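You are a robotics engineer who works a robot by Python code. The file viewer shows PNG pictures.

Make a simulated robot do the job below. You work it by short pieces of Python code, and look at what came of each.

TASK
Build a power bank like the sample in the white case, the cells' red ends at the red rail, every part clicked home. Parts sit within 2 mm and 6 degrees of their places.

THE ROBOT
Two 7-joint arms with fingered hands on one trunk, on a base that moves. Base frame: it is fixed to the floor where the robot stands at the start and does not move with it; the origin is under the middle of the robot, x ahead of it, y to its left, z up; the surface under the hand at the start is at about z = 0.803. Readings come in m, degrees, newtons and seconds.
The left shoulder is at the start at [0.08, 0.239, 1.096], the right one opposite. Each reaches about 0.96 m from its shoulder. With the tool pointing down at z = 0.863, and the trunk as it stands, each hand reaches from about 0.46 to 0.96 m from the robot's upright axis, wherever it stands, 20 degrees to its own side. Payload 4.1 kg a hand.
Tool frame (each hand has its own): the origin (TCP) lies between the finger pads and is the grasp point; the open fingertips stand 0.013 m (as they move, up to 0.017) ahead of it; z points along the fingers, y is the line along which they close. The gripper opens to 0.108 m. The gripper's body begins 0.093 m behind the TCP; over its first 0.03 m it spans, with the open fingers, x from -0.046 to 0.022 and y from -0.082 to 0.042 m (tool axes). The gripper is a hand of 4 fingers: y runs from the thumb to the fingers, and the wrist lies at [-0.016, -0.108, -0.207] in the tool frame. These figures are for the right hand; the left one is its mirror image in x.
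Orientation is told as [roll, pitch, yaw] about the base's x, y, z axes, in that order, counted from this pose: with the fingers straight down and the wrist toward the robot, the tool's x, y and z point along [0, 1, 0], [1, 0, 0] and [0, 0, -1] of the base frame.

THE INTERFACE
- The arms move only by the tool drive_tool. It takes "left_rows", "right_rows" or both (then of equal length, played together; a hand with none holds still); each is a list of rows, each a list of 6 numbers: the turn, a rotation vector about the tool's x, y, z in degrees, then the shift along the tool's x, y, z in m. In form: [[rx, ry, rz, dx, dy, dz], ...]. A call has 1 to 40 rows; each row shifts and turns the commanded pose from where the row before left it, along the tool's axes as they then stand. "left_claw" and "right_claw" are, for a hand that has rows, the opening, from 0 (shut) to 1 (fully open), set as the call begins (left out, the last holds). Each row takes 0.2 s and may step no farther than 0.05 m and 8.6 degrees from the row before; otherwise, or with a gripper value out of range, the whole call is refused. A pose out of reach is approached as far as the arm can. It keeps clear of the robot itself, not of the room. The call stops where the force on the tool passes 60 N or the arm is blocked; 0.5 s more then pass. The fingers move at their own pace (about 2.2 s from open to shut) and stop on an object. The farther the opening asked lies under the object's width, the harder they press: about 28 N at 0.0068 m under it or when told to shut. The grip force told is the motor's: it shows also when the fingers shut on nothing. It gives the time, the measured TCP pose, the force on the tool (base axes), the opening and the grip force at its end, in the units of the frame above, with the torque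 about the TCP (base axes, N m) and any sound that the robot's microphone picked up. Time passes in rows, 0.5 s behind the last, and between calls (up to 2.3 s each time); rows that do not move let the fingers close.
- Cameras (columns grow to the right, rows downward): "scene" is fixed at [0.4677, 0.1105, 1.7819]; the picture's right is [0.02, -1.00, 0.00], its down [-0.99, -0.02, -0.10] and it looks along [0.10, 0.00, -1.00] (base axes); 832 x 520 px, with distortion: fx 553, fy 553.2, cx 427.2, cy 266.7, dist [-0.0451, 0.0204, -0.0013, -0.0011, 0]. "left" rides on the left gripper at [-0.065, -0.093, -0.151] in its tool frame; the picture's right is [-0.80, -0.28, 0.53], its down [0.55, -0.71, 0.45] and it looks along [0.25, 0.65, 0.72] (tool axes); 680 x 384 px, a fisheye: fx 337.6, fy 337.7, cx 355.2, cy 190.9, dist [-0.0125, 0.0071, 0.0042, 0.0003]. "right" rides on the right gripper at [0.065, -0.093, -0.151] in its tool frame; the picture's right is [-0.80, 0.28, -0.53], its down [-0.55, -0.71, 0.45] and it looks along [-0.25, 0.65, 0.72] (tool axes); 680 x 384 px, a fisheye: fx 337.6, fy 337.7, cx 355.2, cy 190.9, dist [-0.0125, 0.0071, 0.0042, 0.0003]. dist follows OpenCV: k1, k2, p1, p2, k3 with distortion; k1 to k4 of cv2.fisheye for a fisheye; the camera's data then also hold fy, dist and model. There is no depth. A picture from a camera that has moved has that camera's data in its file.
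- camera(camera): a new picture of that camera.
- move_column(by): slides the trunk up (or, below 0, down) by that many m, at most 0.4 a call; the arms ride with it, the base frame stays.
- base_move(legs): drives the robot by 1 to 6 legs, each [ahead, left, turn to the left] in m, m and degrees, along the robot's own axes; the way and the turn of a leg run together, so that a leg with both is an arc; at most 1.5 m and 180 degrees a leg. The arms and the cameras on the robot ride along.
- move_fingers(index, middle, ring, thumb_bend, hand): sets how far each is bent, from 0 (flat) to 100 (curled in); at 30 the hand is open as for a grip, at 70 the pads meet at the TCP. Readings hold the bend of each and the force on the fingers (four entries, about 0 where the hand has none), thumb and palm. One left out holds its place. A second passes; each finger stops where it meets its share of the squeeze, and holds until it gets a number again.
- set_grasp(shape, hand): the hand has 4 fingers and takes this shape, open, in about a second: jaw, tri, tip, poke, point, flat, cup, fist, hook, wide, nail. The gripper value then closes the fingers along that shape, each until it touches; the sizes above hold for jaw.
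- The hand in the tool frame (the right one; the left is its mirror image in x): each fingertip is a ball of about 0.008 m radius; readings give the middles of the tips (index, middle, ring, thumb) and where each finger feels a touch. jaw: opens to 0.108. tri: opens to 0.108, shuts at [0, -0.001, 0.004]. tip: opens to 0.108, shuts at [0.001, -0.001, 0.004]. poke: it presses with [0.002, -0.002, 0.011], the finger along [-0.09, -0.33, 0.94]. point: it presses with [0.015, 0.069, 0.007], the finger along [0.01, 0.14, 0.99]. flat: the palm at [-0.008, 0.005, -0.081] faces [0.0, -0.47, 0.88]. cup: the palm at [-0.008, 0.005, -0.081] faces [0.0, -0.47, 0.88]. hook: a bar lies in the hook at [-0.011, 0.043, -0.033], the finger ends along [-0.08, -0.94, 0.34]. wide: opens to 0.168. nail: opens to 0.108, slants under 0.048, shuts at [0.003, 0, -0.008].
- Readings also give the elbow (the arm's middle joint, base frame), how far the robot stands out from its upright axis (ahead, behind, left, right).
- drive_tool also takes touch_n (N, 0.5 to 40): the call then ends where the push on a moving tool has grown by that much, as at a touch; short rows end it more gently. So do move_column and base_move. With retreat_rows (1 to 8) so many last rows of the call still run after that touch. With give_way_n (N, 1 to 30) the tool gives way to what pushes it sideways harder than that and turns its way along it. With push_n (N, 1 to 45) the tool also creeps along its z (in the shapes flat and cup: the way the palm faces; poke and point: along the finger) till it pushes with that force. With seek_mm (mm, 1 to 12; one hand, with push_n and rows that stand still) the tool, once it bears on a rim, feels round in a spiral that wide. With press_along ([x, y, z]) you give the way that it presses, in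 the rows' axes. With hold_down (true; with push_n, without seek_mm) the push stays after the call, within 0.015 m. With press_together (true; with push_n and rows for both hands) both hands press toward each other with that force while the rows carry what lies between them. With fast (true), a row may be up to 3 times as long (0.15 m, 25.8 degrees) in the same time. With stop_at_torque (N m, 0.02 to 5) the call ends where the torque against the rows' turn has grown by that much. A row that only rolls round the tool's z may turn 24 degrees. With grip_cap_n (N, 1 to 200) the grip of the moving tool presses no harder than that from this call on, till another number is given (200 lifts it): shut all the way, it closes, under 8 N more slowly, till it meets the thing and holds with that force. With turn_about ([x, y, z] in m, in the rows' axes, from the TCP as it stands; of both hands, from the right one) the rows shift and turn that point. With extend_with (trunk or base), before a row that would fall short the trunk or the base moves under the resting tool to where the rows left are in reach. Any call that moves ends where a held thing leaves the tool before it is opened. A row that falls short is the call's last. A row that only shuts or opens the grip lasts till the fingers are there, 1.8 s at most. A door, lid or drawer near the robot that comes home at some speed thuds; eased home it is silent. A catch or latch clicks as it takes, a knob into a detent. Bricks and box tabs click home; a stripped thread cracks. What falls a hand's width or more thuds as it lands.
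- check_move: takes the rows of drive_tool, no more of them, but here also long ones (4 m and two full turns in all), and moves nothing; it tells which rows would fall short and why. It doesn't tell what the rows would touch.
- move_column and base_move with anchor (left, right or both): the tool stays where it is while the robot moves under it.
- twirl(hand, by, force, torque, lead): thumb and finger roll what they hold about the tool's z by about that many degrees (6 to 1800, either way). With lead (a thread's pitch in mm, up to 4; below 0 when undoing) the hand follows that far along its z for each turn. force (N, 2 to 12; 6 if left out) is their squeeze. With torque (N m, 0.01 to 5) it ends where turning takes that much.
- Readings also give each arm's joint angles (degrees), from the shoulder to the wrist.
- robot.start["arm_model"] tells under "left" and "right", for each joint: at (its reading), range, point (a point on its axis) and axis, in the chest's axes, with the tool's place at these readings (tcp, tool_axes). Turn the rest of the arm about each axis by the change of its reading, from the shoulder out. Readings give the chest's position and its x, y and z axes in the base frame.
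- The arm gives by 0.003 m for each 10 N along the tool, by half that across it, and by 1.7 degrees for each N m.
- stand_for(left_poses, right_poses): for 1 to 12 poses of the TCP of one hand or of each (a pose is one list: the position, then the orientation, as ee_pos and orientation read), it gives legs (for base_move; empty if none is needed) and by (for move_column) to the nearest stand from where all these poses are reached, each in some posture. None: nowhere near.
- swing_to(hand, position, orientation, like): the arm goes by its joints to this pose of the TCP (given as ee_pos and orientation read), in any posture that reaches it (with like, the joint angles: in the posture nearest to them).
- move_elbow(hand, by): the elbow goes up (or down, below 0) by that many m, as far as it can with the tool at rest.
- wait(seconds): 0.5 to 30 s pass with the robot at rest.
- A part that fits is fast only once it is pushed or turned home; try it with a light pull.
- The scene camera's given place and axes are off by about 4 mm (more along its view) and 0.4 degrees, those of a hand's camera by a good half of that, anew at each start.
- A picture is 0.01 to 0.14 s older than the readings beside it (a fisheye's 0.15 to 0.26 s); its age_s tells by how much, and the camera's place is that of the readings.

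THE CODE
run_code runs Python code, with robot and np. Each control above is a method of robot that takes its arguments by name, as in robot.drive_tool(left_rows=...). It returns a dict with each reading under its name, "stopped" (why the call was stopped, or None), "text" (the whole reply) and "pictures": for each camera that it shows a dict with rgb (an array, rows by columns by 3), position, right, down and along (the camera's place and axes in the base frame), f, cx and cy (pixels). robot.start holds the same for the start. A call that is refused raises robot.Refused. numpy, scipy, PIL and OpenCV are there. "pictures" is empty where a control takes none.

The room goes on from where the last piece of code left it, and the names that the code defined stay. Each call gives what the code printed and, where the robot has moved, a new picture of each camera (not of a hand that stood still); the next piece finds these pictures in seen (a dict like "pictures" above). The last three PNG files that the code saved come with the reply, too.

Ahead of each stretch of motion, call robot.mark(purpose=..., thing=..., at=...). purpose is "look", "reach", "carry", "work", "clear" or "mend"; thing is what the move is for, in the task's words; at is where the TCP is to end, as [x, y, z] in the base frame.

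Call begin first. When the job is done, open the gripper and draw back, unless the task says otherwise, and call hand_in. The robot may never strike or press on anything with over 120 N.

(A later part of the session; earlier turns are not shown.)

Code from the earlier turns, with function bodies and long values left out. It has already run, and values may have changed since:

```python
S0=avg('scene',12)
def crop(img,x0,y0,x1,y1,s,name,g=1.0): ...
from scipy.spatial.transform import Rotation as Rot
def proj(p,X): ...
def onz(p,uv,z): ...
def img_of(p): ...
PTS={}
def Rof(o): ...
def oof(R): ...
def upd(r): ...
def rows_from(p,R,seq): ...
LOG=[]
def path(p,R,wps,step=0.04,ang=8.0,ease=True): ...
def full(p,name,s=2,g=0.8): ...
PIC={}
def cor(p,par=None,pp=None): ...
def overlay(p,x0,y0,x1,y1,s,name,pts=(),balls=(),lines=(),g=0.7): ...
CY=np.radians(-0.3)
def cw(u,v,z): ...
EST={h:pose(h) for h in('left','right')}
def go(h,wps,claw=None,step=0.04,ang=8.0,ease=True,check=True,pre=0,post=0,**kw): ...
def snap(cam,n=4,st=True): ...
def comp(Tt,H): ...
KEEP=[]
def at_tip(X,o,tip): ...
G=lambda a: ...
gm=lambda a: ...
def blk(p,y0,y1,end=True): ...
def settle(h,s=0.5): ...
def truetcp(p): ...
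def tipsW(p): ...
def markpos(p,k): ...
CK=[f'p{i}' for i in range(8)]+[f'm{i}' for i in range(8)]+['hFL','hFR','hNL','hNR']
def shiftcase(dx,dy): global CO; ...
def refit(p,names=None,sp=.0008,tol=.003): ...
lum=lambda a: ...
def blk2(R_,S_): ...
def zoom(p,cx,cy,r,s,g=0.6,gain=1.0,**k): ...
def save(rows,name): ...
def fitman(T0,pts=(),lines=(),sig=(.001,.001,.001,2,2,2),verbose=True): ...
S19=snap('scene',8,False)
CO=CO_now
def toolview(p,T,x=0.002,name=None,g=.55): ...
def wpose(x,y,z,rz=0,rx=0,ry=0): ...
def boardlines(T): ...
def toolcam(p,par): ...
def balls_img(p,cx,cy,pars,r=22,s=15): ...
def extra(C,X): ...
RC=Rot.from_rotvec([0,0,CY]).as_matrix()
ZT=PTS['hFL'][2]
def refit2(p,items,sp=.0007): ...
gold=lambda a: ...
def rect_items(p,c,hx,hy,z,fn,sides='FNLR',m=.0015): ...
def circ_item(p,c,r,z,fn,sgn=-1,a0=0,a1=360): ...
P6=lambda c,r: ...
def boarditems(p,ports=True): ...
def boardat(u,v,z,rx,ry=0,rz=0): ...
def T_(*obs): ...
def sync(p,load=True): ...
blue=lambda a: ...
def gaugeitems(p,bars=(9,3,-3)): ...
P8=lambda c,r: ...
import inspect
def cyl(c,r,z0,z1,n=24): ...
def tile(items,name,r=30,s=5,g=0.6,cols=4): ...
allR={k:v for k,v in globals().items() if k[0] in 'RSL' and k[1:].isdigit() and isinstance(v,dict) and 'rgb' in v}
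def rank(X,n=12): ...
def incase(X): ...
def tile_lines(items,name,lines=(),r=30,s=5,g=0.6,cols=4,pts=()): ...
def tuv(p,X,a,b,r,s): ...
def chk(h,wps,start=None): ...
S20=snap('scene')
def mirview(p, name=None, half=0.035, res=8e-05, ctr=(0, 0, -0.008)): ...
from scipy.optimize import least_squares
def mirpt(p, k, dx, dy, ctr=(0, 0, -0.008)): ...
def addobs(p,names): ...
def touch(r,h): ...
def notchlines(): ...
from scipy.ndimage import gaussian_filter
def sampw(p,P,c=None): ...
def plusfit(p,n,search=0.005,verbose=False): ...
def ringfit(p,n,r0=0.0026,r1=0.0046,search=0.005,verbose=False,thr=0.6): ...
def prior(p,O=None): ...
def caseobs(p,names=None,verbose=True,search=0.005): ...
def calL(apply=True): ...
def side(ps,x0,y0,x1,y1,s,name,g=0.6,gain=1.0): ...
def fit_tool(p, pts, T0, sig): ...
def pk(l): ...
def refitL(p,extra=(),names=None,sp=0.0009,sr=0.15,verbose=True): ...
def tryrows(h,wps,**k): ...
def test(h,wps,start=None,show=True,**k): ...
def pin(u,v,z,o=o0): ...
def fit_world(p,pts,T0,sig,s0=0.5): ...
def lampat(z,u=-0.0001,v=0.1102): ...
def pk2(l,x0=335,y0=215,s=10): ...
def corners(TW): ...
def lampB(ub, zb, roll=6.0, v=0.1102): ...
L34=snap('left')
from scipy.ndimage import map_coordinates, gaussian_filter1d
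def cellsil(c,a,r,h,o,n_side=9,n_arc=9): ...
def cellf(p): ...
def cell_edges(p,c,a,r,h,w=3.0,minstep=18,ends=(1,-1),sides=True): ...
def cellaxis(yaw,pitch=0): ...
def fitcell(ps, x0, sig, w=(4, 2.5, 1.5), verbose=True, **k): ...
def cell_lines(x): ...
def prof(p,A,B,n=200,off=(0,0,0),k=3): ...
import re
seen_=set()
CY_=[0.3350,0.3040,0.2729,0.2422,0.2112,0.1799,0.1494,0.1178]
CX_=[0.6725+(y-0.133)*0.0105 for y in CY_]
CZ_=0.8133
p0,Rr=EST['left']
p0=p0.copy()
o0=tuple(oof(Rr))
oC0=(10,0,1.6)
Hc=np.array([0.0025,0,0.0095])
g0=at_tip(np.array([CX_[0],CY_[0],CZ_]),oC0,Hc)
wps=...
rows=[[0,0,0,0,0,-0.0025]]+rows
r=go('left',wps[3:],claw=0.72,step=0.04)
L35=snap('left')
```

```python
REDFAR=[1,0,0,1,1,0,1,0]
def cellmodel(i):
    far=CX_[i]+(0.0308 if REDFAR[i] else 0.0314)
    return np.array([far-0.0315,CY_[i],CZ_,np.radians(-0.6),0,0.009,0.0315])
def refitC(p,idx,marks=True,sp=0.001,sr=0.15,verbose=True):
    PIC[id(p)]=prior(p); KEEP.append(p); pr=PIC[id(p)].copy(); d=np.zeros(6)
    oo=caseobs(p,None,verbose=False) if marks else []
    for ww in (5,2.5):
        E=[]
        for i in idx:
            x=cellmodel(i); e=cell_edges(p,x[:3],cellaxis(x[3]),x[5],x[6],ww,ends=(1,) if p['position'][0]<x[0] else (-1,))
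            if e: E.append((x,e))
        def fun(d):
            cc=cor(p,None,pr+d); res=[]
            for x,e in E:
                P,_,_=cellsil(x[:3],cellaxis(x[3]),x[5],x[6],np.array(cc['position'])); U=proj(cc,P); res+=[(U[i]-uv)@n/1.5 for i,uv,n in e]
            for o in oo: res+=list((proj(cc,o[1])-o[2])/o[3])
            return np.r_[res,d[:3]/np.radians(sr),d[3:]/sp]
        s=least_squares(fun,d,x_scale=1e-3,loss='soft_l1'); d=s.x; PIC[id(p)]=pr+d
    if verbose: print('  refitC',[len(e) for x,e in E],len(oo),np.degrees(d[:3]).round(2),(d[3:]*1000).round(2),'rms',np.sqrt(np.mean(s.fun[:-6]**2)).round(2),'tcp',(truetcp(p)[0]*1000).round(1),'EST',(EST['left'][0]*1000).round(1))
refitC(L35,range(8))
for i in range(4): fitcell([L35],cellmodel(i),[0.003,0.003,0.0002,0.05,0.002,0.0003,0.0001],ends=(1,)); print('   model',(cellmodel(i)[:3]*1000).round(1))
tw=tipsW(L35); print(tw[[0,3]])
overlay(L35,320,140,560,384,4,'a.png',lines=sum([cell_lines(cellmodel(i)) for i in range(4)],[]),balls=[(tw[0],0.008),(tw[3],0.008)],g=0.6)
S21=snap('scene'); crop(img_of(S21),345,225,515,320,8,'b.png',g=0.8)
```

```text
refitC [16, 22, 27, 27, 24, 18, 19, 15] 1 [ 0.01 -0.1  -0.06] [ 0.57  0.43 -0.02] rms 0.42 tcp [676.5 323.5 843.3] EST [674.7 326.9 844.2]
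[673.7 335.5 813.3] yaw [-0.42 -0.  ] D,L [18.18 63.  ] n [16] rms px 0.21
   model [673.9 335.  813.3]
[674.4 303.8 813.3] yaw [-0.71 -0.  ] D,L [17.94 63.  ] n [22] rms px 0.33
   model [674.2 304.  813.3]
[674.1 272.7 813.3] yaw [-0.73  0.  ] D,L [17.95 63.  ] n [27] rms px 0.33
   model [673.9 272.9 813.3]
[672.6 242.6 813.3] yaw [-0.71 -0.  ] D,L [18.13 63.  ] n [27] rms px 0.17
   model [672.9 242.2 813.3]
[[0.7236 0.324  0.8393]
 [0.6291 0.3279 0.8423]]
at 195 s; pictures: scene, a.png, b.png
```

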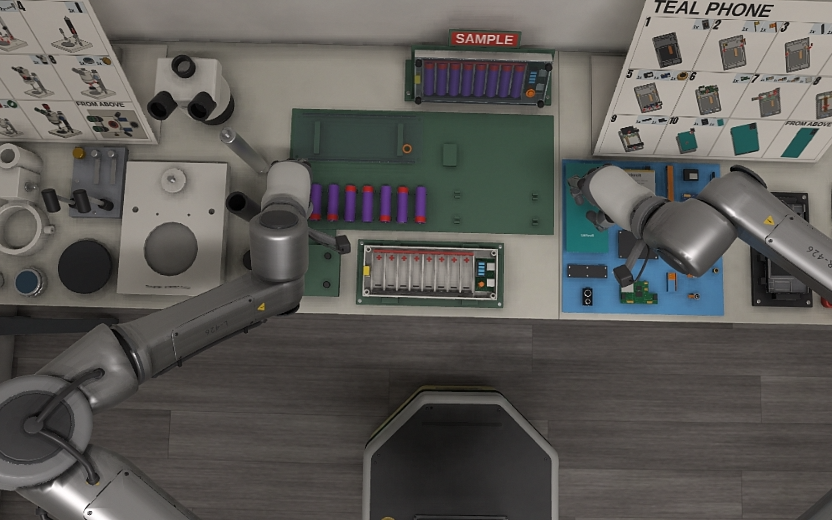

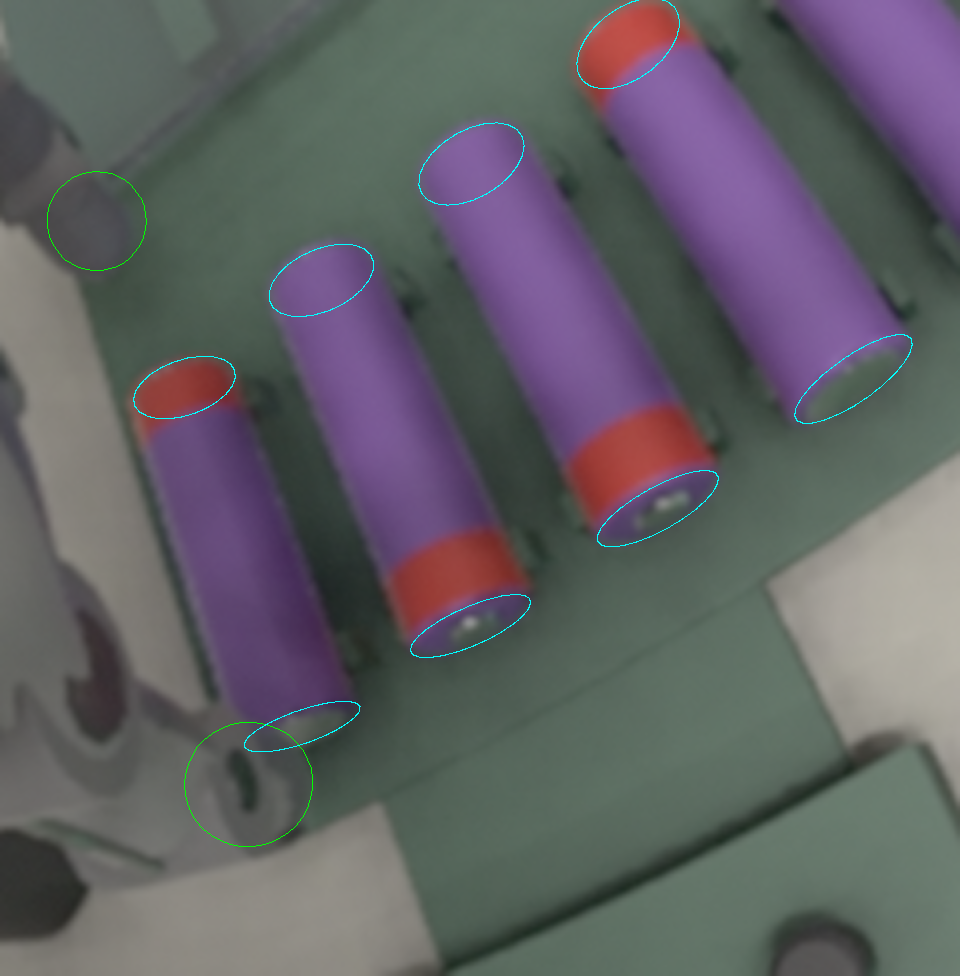

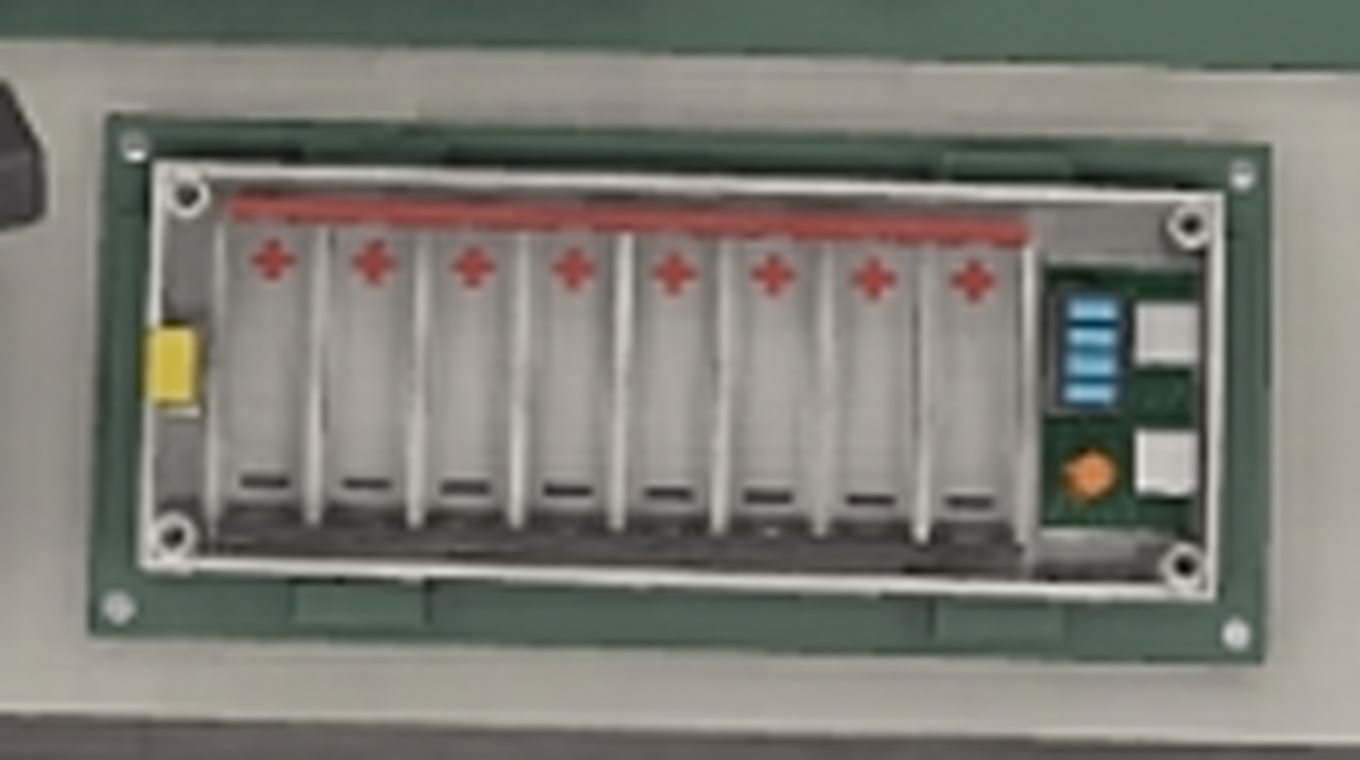

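```python
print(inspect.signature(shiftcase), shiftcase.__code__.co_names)
def casemove(Sa,Sb):
    """rigid shift of the case between two scene pictures, by image alignment on the rim plane"""
    us=np.arange(-0.047,0.0471,0.0005); vs=np.arange(-0.118,0.1181,0.0005); U,V=np.meshgrid(us,vs,indexing='ij')
    m=((abs(U)>0.039)&(abs(U)<0.046))|((abs(V)>0.104)&(abs(U)>0.012)&(abs(U)<0.046))
    u,v=U[m],V[m]
    def S(p,du,dv,dy):
        P=np.array([CO[0],CO[1],ZT])+(u+du-dy*v)[:,None]*RC[:,0]+(v+dv+dy*u)[:,None]*RC[:,1]
        uv=proj(cor(p),P); g=gaussian_filter(img_of(p).astype(float).sum(-1),0.6)
        return map_coordinates(g,[uv[:,1],uv[:,0]],order=3)
    a=S(Sa,0,0,0)
    s=least_squares(lambda x:(S(Sb,*x[:3])*x[3]+x[4]-a)/20,[0,0,0,1,0],x_scale=[1e-3,1e-3,1e-2,1,10],loss='soft_l1',diff_step=None)
    print('du,dv mm',(s.x[:2]*1000).round(2),'yaw',np.degrees(s.x[2]).round(3)); return s.x[:3]
d=casemove(S20,S21); casemove(S19,S20); casemove(S0,S20)
```

```text
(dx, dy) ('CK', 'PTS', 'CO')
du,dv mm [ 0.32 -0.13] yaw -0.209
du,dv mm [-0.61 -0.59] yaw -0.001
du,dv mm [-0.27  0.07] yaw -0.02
at 195 s; pictures: none, as the robot has not moved
```

```python
def movecase(du,dv,dyaw):
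    global CO,CY,RC
    c=np.array([CO[0],CO[1],0.]); Rz=Rot.from_euler('z',dyaw).as_matrix(); sh=du*RC[:,0]+dv*RC[:,1]
    for k in CK: PTS[k]=c+sh+Rz@(np.array(PTS[k])-c)
    CO=np.array(CO,float).copy(); CO[0]+=sh[0]; CO[1]+=sh[1]
    RC=Rz@RC; CY=CY+(dyaw if abs(CY)<0.1 else np.degrees(dyaw))
print(CK,CO,CY); movecase(*d); print(CO,CY,np.degrees(np.arctan2(RC[1,0],RC[0,0])), cw(0.037,0.109,ZT), PTS['hFL'])
refitC(L35,range(8)); sync(L35)
Hc=np.array([0.002,0,0.0088])
oC0=(10,0,2.2)
g0=at_tip(np.array([CX_[0],0.3353,CZ_]),oC0,Hc); print(g0)
r=go('left',[(g0+[0,-0.001,0.006],oC0),(g0,oC0)],step=0.008,touch_n=5)
L36=snap('left'); refitC(L36,range(8))
tw=tipsW(L36); print(tw[[0,3]])
overlay(L36,310,140,500,384,4,'a.png',lines=sum([cell_lines(cellmodel(i)) for i in range(2)],[]),balls=[(tw[0],0.008),(tw[3],0.008)],g=0.6)
```

```text
['p0', 'p1', 'p2', 'p3', 'p4', 'p5', 'p6', 'p7', 'm0', 'm1', 'm2', 'm3', 'm4', 'm5', 'm6', 'm7', 'hFL', 'hFR', 'hNL', 'hNR'] [0.5518 0.0985] -0.010535768971112237
[0.5522 0.0984] -0.01418678800488678 -0.8128430775268339 [0.5907 0.2068 0.8295] [0.5907 0.2067 0.8295]
  refitC [16, 22, 27, 27, 24, 18, 19, 15] 1 [0.06 0.01 0.  ] [ 0.88  0.36 -0.19] rms 0.36 tcp [676.8 323.5 843.2] EST [674.7 326.9 844.2]
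[0.6748 0.3318 0.8216]
t=196.8 left pos [671.4 335.7 821.4] ori [9.9, 0.1, 2.0] F [-0.3, 0.3, -0.6] T [-0.01, 0.0, -0.01] w 0.0769 grip 0.1 ff [0.0, 0.0, 0.0, 0.0, 0.1, 0.1] stopped None
   | left joints allow a turn about the tool's z of: [40.0, -140.0]
  refitC [9, 25, 27, 27, 19, 18, 19] 0 [0.   0.01 0.02] [ 0.08 -2.05  0.59] rms 0.37 tcp [672.6 332.4 822.3] EST [674.8 331.8 821.6]
[[0.7197 0.3334 0.818 ]
 [0.6252 0.3362 0.8214]]
at 197 s; pictures: scene, left, a.png
```

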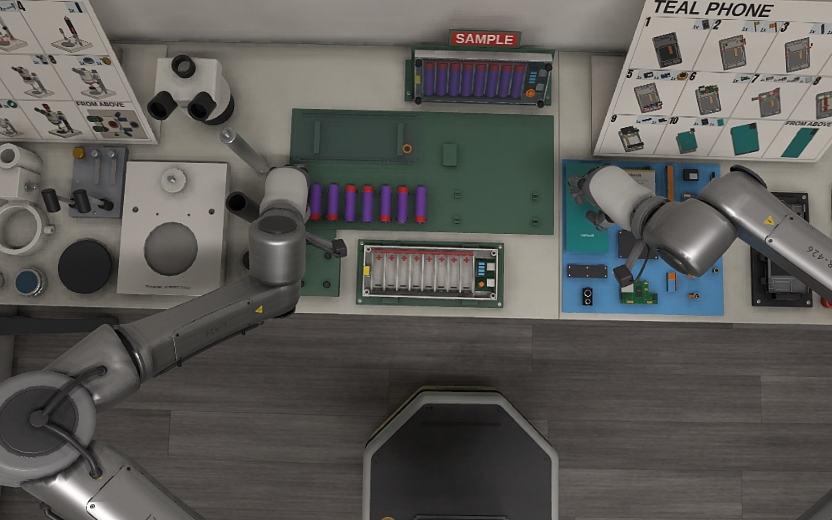

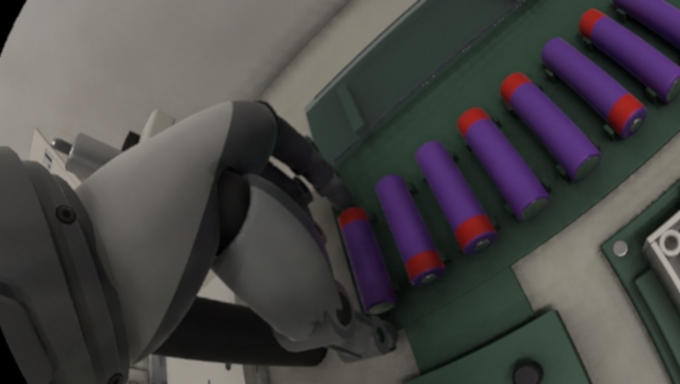

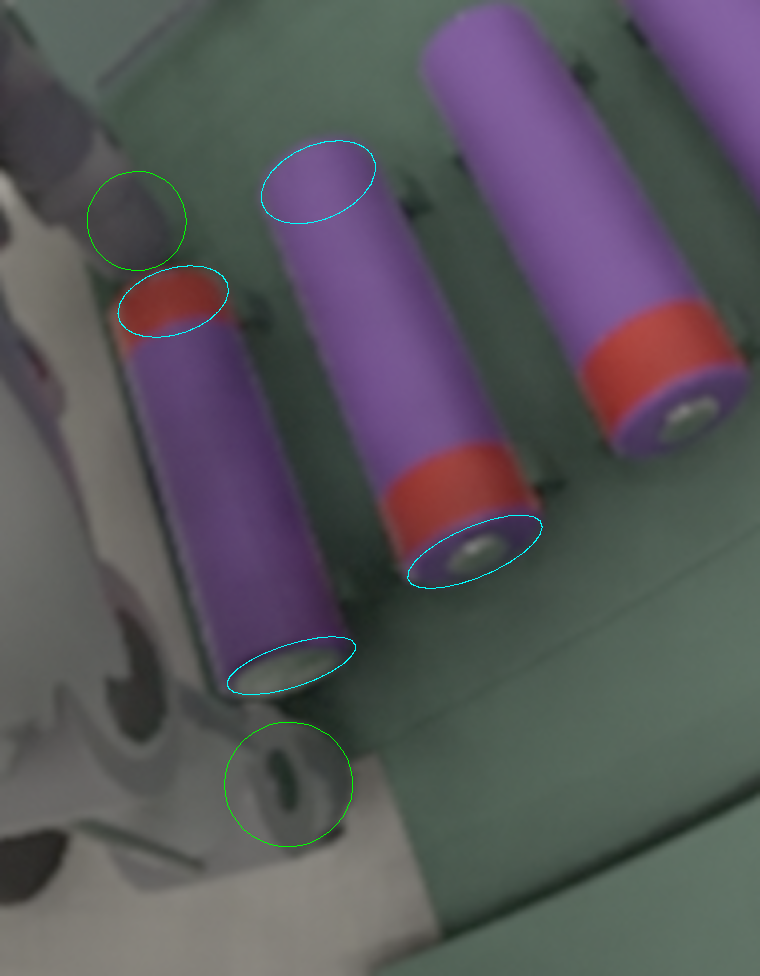

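```python
sync(L36)
g0=at_tip(np.array([CX_[0],0.3353,CZ_]),oC0,np.array([0.002,0,0.0082]))
r=go('left',[(g0,oC0)],step=0.003,claw=0.63,ease=False,post=1)
touch(r,'left')
L37=snap('left'); refitC(L37,range(8))
tw=tipsW(L37); print(L37['tips'][[0,3]],tw[[0,3]])
overlay(L37,310,140,500,384,4,'a.png',lines=sum([cell_lines(cellmodel(i)) for i in range(2)],[]),balls=[(tw[0],0.008),(tw[3],0.008)],g=0.6)
```

```text
t=198.2 left pos [673.6 334.8 820.3] ori [10.1, 0.1, 2.2] F [0.5, 0.7, -0.8] T [0.01, 0.01, 0.01] w 0.068 grip 0.1 ff [0.0, 0.0, 0.1, 0.0, 0.1, 0.1] stopped None
   | left joints allow a turn about the tool's z of: [40.0, -140.0]
['left_fingertips: [[0.0, 0.0407, 0.0028], [0.0097, -0.0037, -0.0503], [0.0275, -0.0068, -0.0602], [0.0039, -0.0407, 0.0014]]']
  refitC [9, 25, 27, 27, 23, 18, 19, 1] 0 [0.02 0.01 0.08] [-0.3  -1.61 -0.32] rms 0.36 tcp [674.8 331.6 820.4] EST [674.8 331.9 821. ]
[[ 0.0002  0.0426  0.0035]
 [ 0.0042 -0.0419  0.001 ]] [[0.7173 0.3341 0.8169]
 [0.6327 0.3343 0.8203]]
at 199 s; pictures: scene, left, a.png
```

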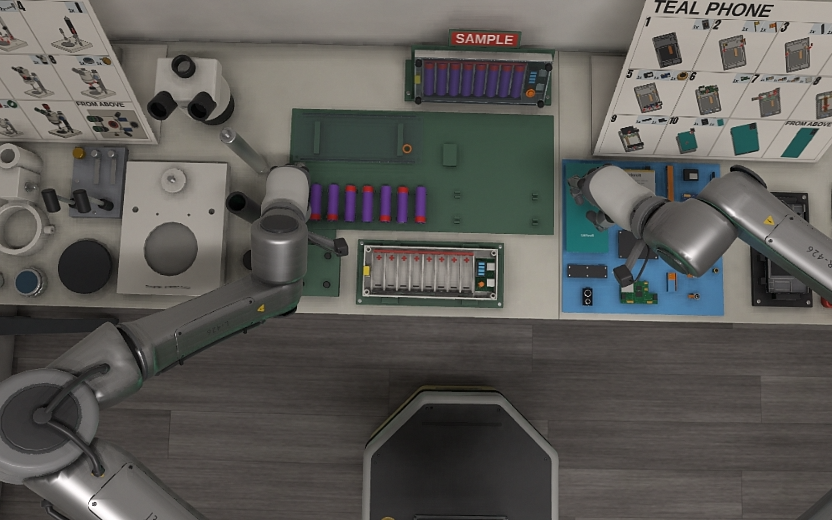

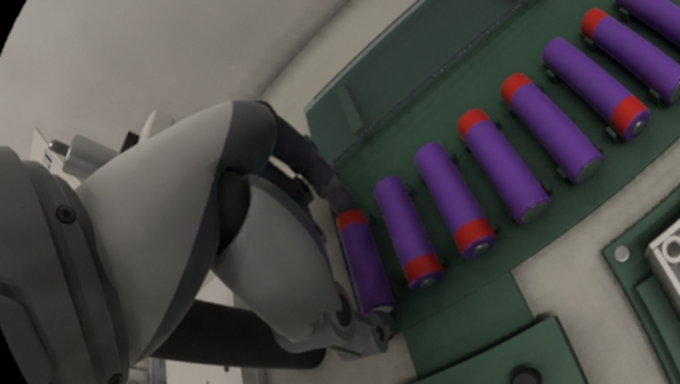

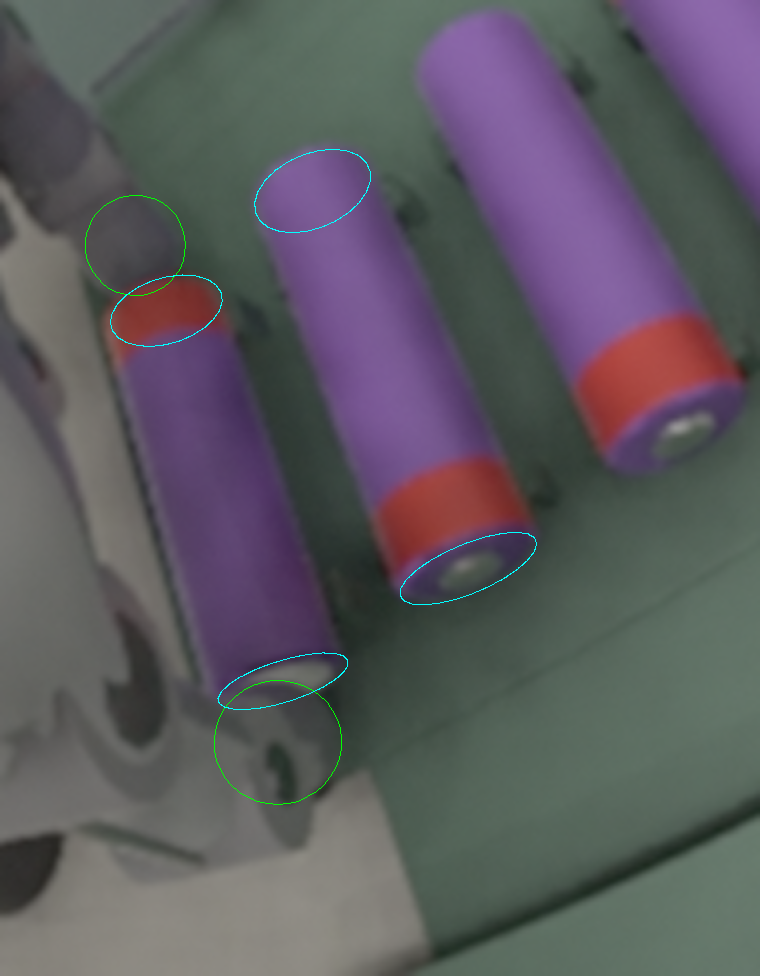

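```python
sync(L37)
oC0=(10,-1.7,2.0)
g0=at_tip(np.array([CX_[0],0.3353,CZ_]),oC0,np.array([0.002,0,0.0062])); print(g0)
r=go('left',[(g0,oC0)],step=0.003,claw=0.0,grip_cap_n=8,ease=False,post=4)
touch(r,'left')
L38=snap('left'); refitC(L38,range(1,8))
tw=tipsW(L38); print(L38['tips'][[0,3]],tw[[0,3]])
overlay(L38,310,140,500,384,4,'a.png',lines=sum([cell_lines(cellmodel(i)) for i in range(2)],[]),balls=[(tw[0],0.008),(tw[3],0.008)],g=0.6)
print([l for l in LOG[-1].split('\n') if l.startswith('left')])
```

```text
[0.6746 0.3322 0.8191]
t=200.1 left pos [672.8 332.5 817. ] ori [10.0, -2.0, 2.2] F [0.2, 0.2, 0.2] T [0.01, -0.02, 0.01] w 0.0626 grip 8.2 ff [6.7, 0.0, 0.0, 0.0, 6.7, 0.0] stopped None
   | left joints allow a turn about the tool's z of: [40.0, -110.0]
['left_fingertips: [[0.0008, 0.0371, -0.0007], [0.0096, -0.0038, -0.0586], [0.0271, -0.0067, -0.0663], [0.0037, -0.0382, -0.0019]]', 'left_touch: [[0.0002, 0.0311, -0.0004], -, -, [0.0023, -0.0319, -0.0013]]']
  refitC [27, 27, 27, 20, 18, 19] 0 [ 0.02 -0.    0.11] [0.13 0.64 1.93] rms 0.35 tcp [674.2 331.9 819.2] EST [674.6 332.2 819.1]
[[-0.0005  0.0369 -0.0003]
 [ 0.0037 -0.0382 -0.0019]] [[0.711  0.3328 0.8207]
 [0.6358 0.3336 0.8205]]
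['left_ee_pos: [0.6728, 0.3325, 0.817]', 'left_orientation: [10.0, -2.0, 2.2]', 'left_ft_force: [0.2, 0.2, 0.2]', 'left_mean force: [-0.03, -0.03, 0.31]', 'left_torque: [0.01, -0.02, 0.01]', 'left_width: 0.0626', 'left_grip_force: 8.2', 'left_shape: nail', 'left_bend: [50.0, 98.0, 100.0, 44.0]', 'left_finger forces: [6.7, 0.0, 0.0, 0.0, 6.7, 0.0]', 'left_fingertips: [[0.0008, 0.0371, -0.0007], [0.0096, -0.0038, -0.0586], [0.0271, -0.0067, -0.0663], [0.0037, -0.0382, -0.0019]]', 'left_touch: [[0.0002, 0.0311, -0.0004], -, -, [0.0023, -0.0319, -0.0013]]', 'left_joint angles: [95.7, 70.0, -123.5, 114.5, 35.5, -48.1, 95.0]', 'left_elbow: [0.345, 0.5069, 1.2094]', "left joints allow a turn about the tool's z of: [40.0, -110.0]"]
at 201 s; pictures: scene, left, a.png
```

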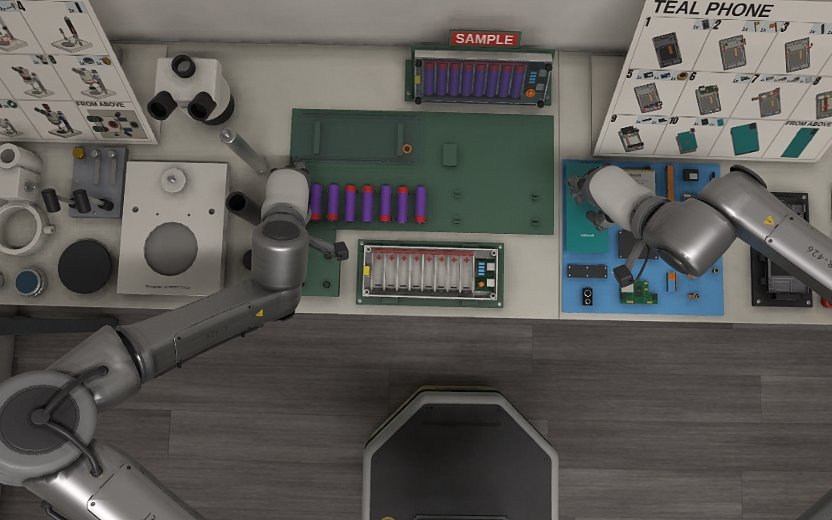

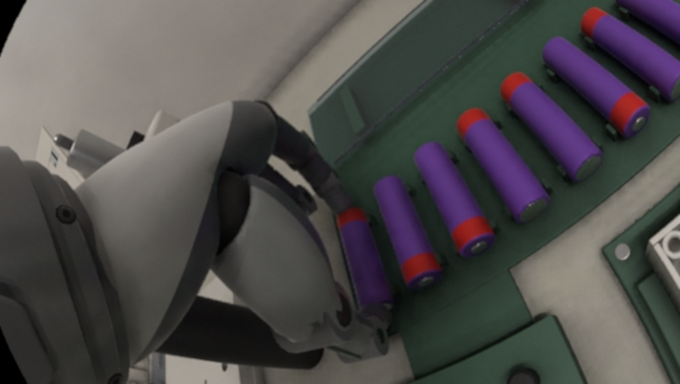

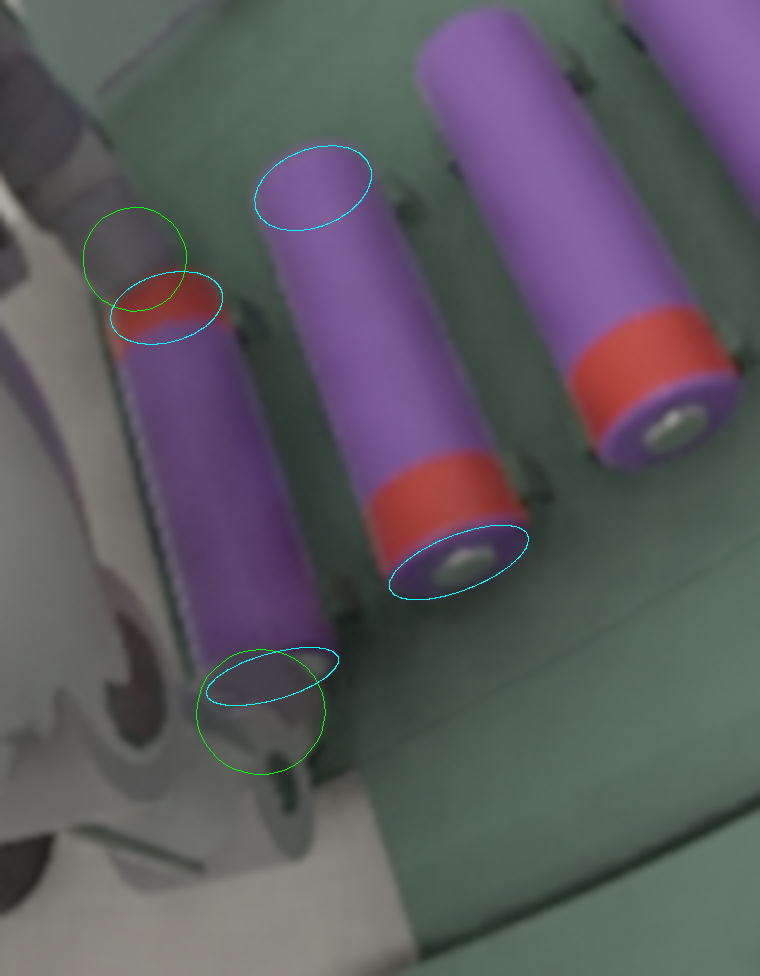

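```python
BAYV=[incase(PTS['p%d'%i])[1]/1000 for i in range(8)]; print(np.round(BAYV,4))
def hand_for(C,A,Hc,Ha,roll=0,yaw0=0):
    f=lambda x:(Rof((roll,x[0],x[1]))@Ha-A)
    s=least_squares(f,[0,yaw0]); o=(roll,s.x[0],s.x[1]); return (np.array(C)-Rof(o)@Hc,o)
def touches(r,h='left'):
    m=re.search(h+r'_touch: (.*)',r['text']); t=eval(m.group(1).replace('-,','None,').replace(', -]',', None]')) if m else None
    return t
def inhand(p,i,r):
    tt=truetcp(p); Hc=tt[1].T@(np.array([CX_[i],CY_[i],CZ_])-tt[0]); Ha=tt[1].T@cellaxis(np.radians(-0.6)); 
    t=touches(r); tp=np.array(p['tips']); ym=((t[0][1]+t[3][1])/2+(tp[0,1]+tp[3,1])/2)/2
    print('Hc',(Hc*1000).round(1),'mid y',round(ym*1000,2),'Ha',Ha.round(3)); Hc[1]=ym
    if Ha[1]<0: Ha=-Ha
    return Hc,Ha
Hc,Ha=inhand(L38,0,r); Hc[0]+=0.0003
def baypose(b,z,u=0.0,tilt=0,flip=False,roll=0):
    A=RC@np.array([np.cos(np.radians(tilt)),0,np.sin(np.radians(tilt))])
    return hand_for(cw(u,BAYV[b],z),-A if flip else A,Hc,Ha,roll,-179 if flip else 0)
sync(L38); p0=EST['left'][0].copy()
hv=baypose(0,0.8405); print(hv)
robot.mark(purpose='carry',thing='cell',at=[float(x) for x in baypose(0,0.830)[0]])
r=go('left',[(p0+[0,-0.001,0.015],oC0),(p0+[-0.012,-0.018,0.04],oC0),((0.61,0.25,0.872),(4,-1.8,2)),(hv[0]+[0.004,0.004,0.014],hv[1]),hv],step=0.035)
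touch(r,'left')
L39=snap('left'); oo=refitL(L39)
full(L39,'a.png',s=2)
tt=truetcp(L39); C=tt[0]+tt[1]@Hc; print('cell',incase(C).round(1), 'axis',(RC.T@tt[1]@Ha).round(3))
```

```text
[ 0.0912  0.0691  0.0471  0.0249  0.0028 -0.0192 -0.0413 -0.0632]
Hc [2.  0.4 6.4] mid y -0.52 Ha [-0.056  0.998  0.024]
(array([0.5539, 0.1873, 0.8469]), (0, np.float64(-1.360710323083864), np.float64(2.374083555693219)))
t=201.8 left pos [656.7 306.7 860.2] ori [9.1, -2.1, 1.7] F [0.8, 0.6, -0.2] T [-0.04, 0.01, -0.04] w 0.0521 grip 0.1 ff [0.0, 0.0, 0.0, 0.0, 0.1, 0.1] stopped stopped in row 4 (left hand): the held thing left the tool; the commanded pose is now the measured one
   | left joints allow a turn about the tool's z of: [40.0, -100.0]
   | stopped in row 4 (left hand): the held thing left the tool; the commanded pose is now the measured one
['left_fingertips: [[-0.0007, 0.0325, -0.0068], [0.0088, -0.0044, -0.0513], [0.0275, -0.0082, -0.0599], [0.0022, -0.0327, -0.0079]]']
  refitL 2 [ 0.01  0.01 -0.02] [-0.24 -0.14  0.01] rms 0.17 tcp [657.1 306.6 862.2] EST [656.7 306.7 860.2]
cell [101.5 213.  856.3] axis [ 1.    -0.006  0.004]
at 204 s; pictures: scene, left, a.png
```

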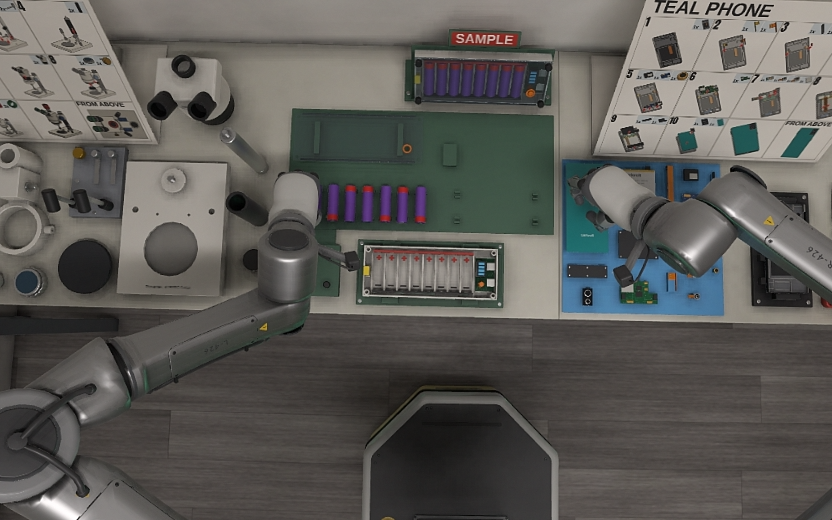

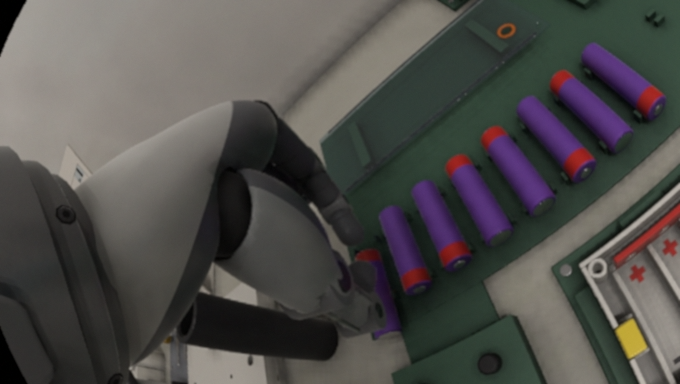

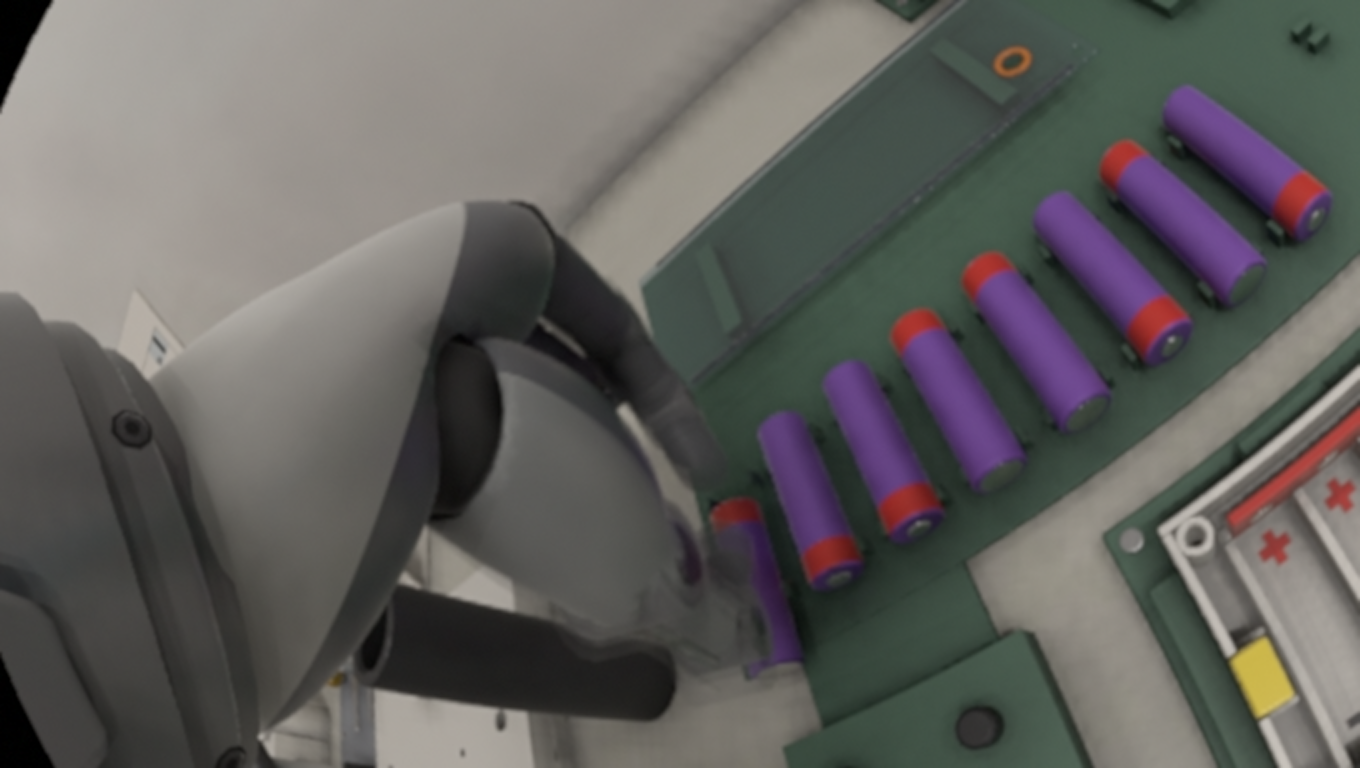

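```python
print([l for l in LOG[-1].split('\n') if 'heard' in l or 'stopped' in l])
L40=snap('left'); refitC(L40,range(1,8))
S22=snap('scene'); crop(img_of(S22),220,160,380,300,6,'b.png',g=0.7)
tw=tipsW(L40); print(L40['tips'][[0,3]])
overlay(L40,290,190,470,384,5,'a.png',lines=sum([cell_lines(cellmodel(i)) for i in range(2)],[]),g=0.6)
```

```text
['stopped in row 4 (left hand): the held thing left the tool; the commanded pose is now the measured one']
  refitC [27, 27, 27, 27, 27, 20, 19] 2 [ 0.04  0.01 -0.12] [-0.21 -0.44  0.13] rms 0.35 tcp [657.3 306.4 862.2] EST [656.7 306.7 860.2]
[[-0.0046  0.0055 -0.0072]
 [-0.0021 -0.0084 -0.0079]]
at 205 s; pictures: scene, left, b.png, a.png
```

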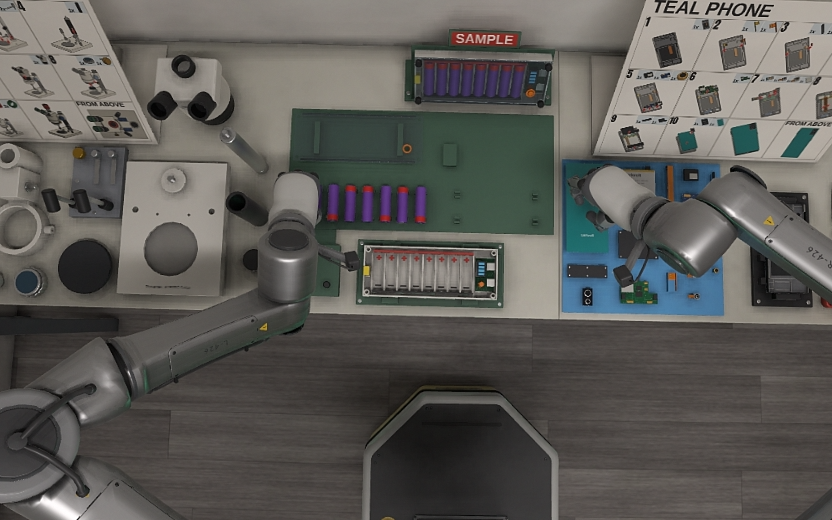

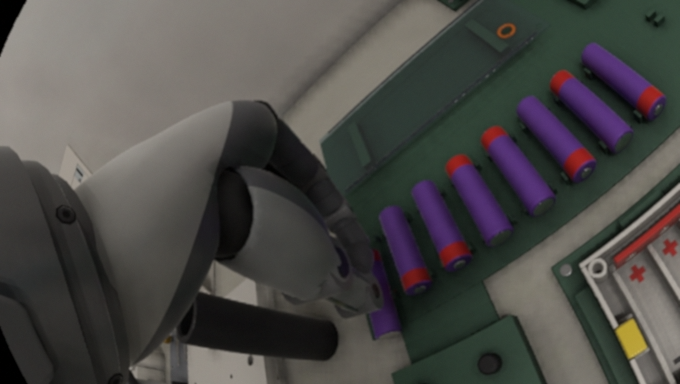

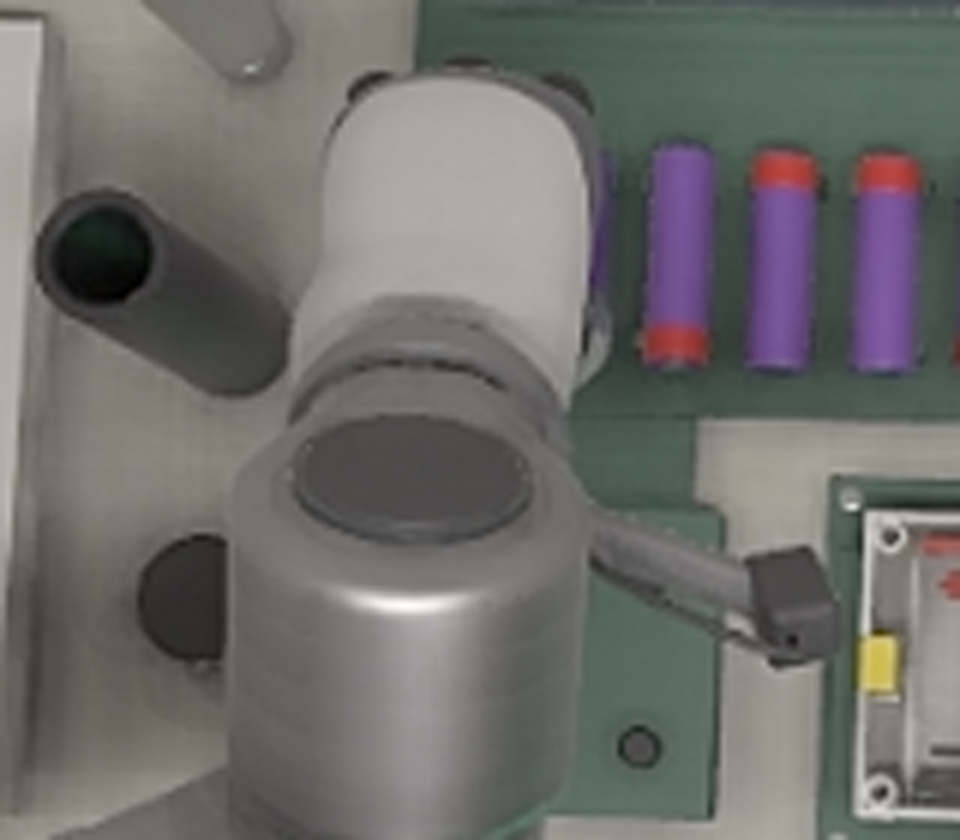

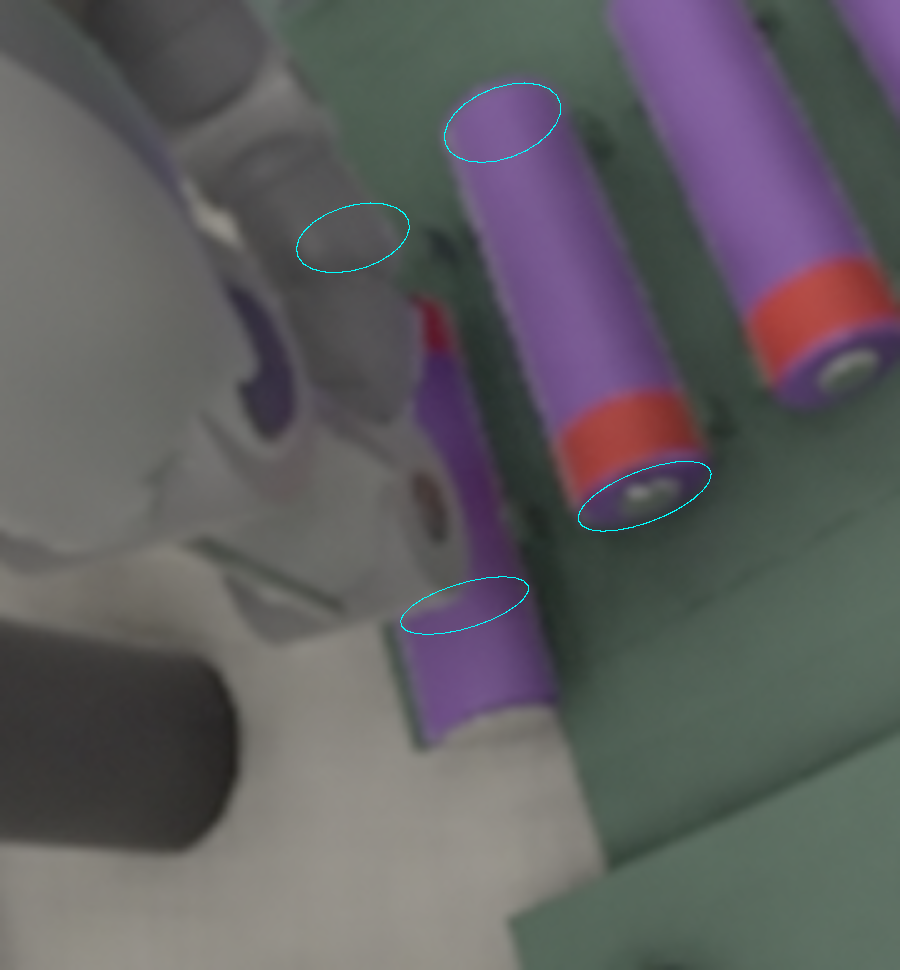

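```python
robot.mark(purpose='mend',thing='cell',at=[0.656,0.332,0.821])
r=upd(robot.set_grasp(shape='tip',hand='left'))
L41=snap('left'); refitC(L41,range(1,8)); print(L41['tips'][[0,3]])
x=cellmodel(0); x[0]-=0.018
xc=fitcell([L41],x,[0.005,0.003,0.0002,0.05,0.002,0.0002,0.0001],ends=(1,),w=(5,3,2))
# pin block corners
overlay(L41,290,190,560,384,5,'a.png',lines=cell_lines(xc),g=0.6)
print(onz(cor(L41),np.array([290+510/5,190+915/5]),0.816))
```

```text
refitC [26, 27, 27, 27, 27, 21, 19] 2 [ 0.04  0.01 -0.12] [-0.22 -0.42  0.13] rms 0.35 tcp [657.3 306.4 862.2] EST [656.7 306.7 860.2]
[[-0.0001  0.0602  0.0032]
 [ 0.0073 -0.0613  0.0014]]
[656.4 335.1 813.3] yaw [-2.26 -0.  ] D,L [17.86 63.  ] n [19] rms px 0.11
[0.599  0.3409 0.816 ]
at 208 s; pictures: scene, left, a.png
```

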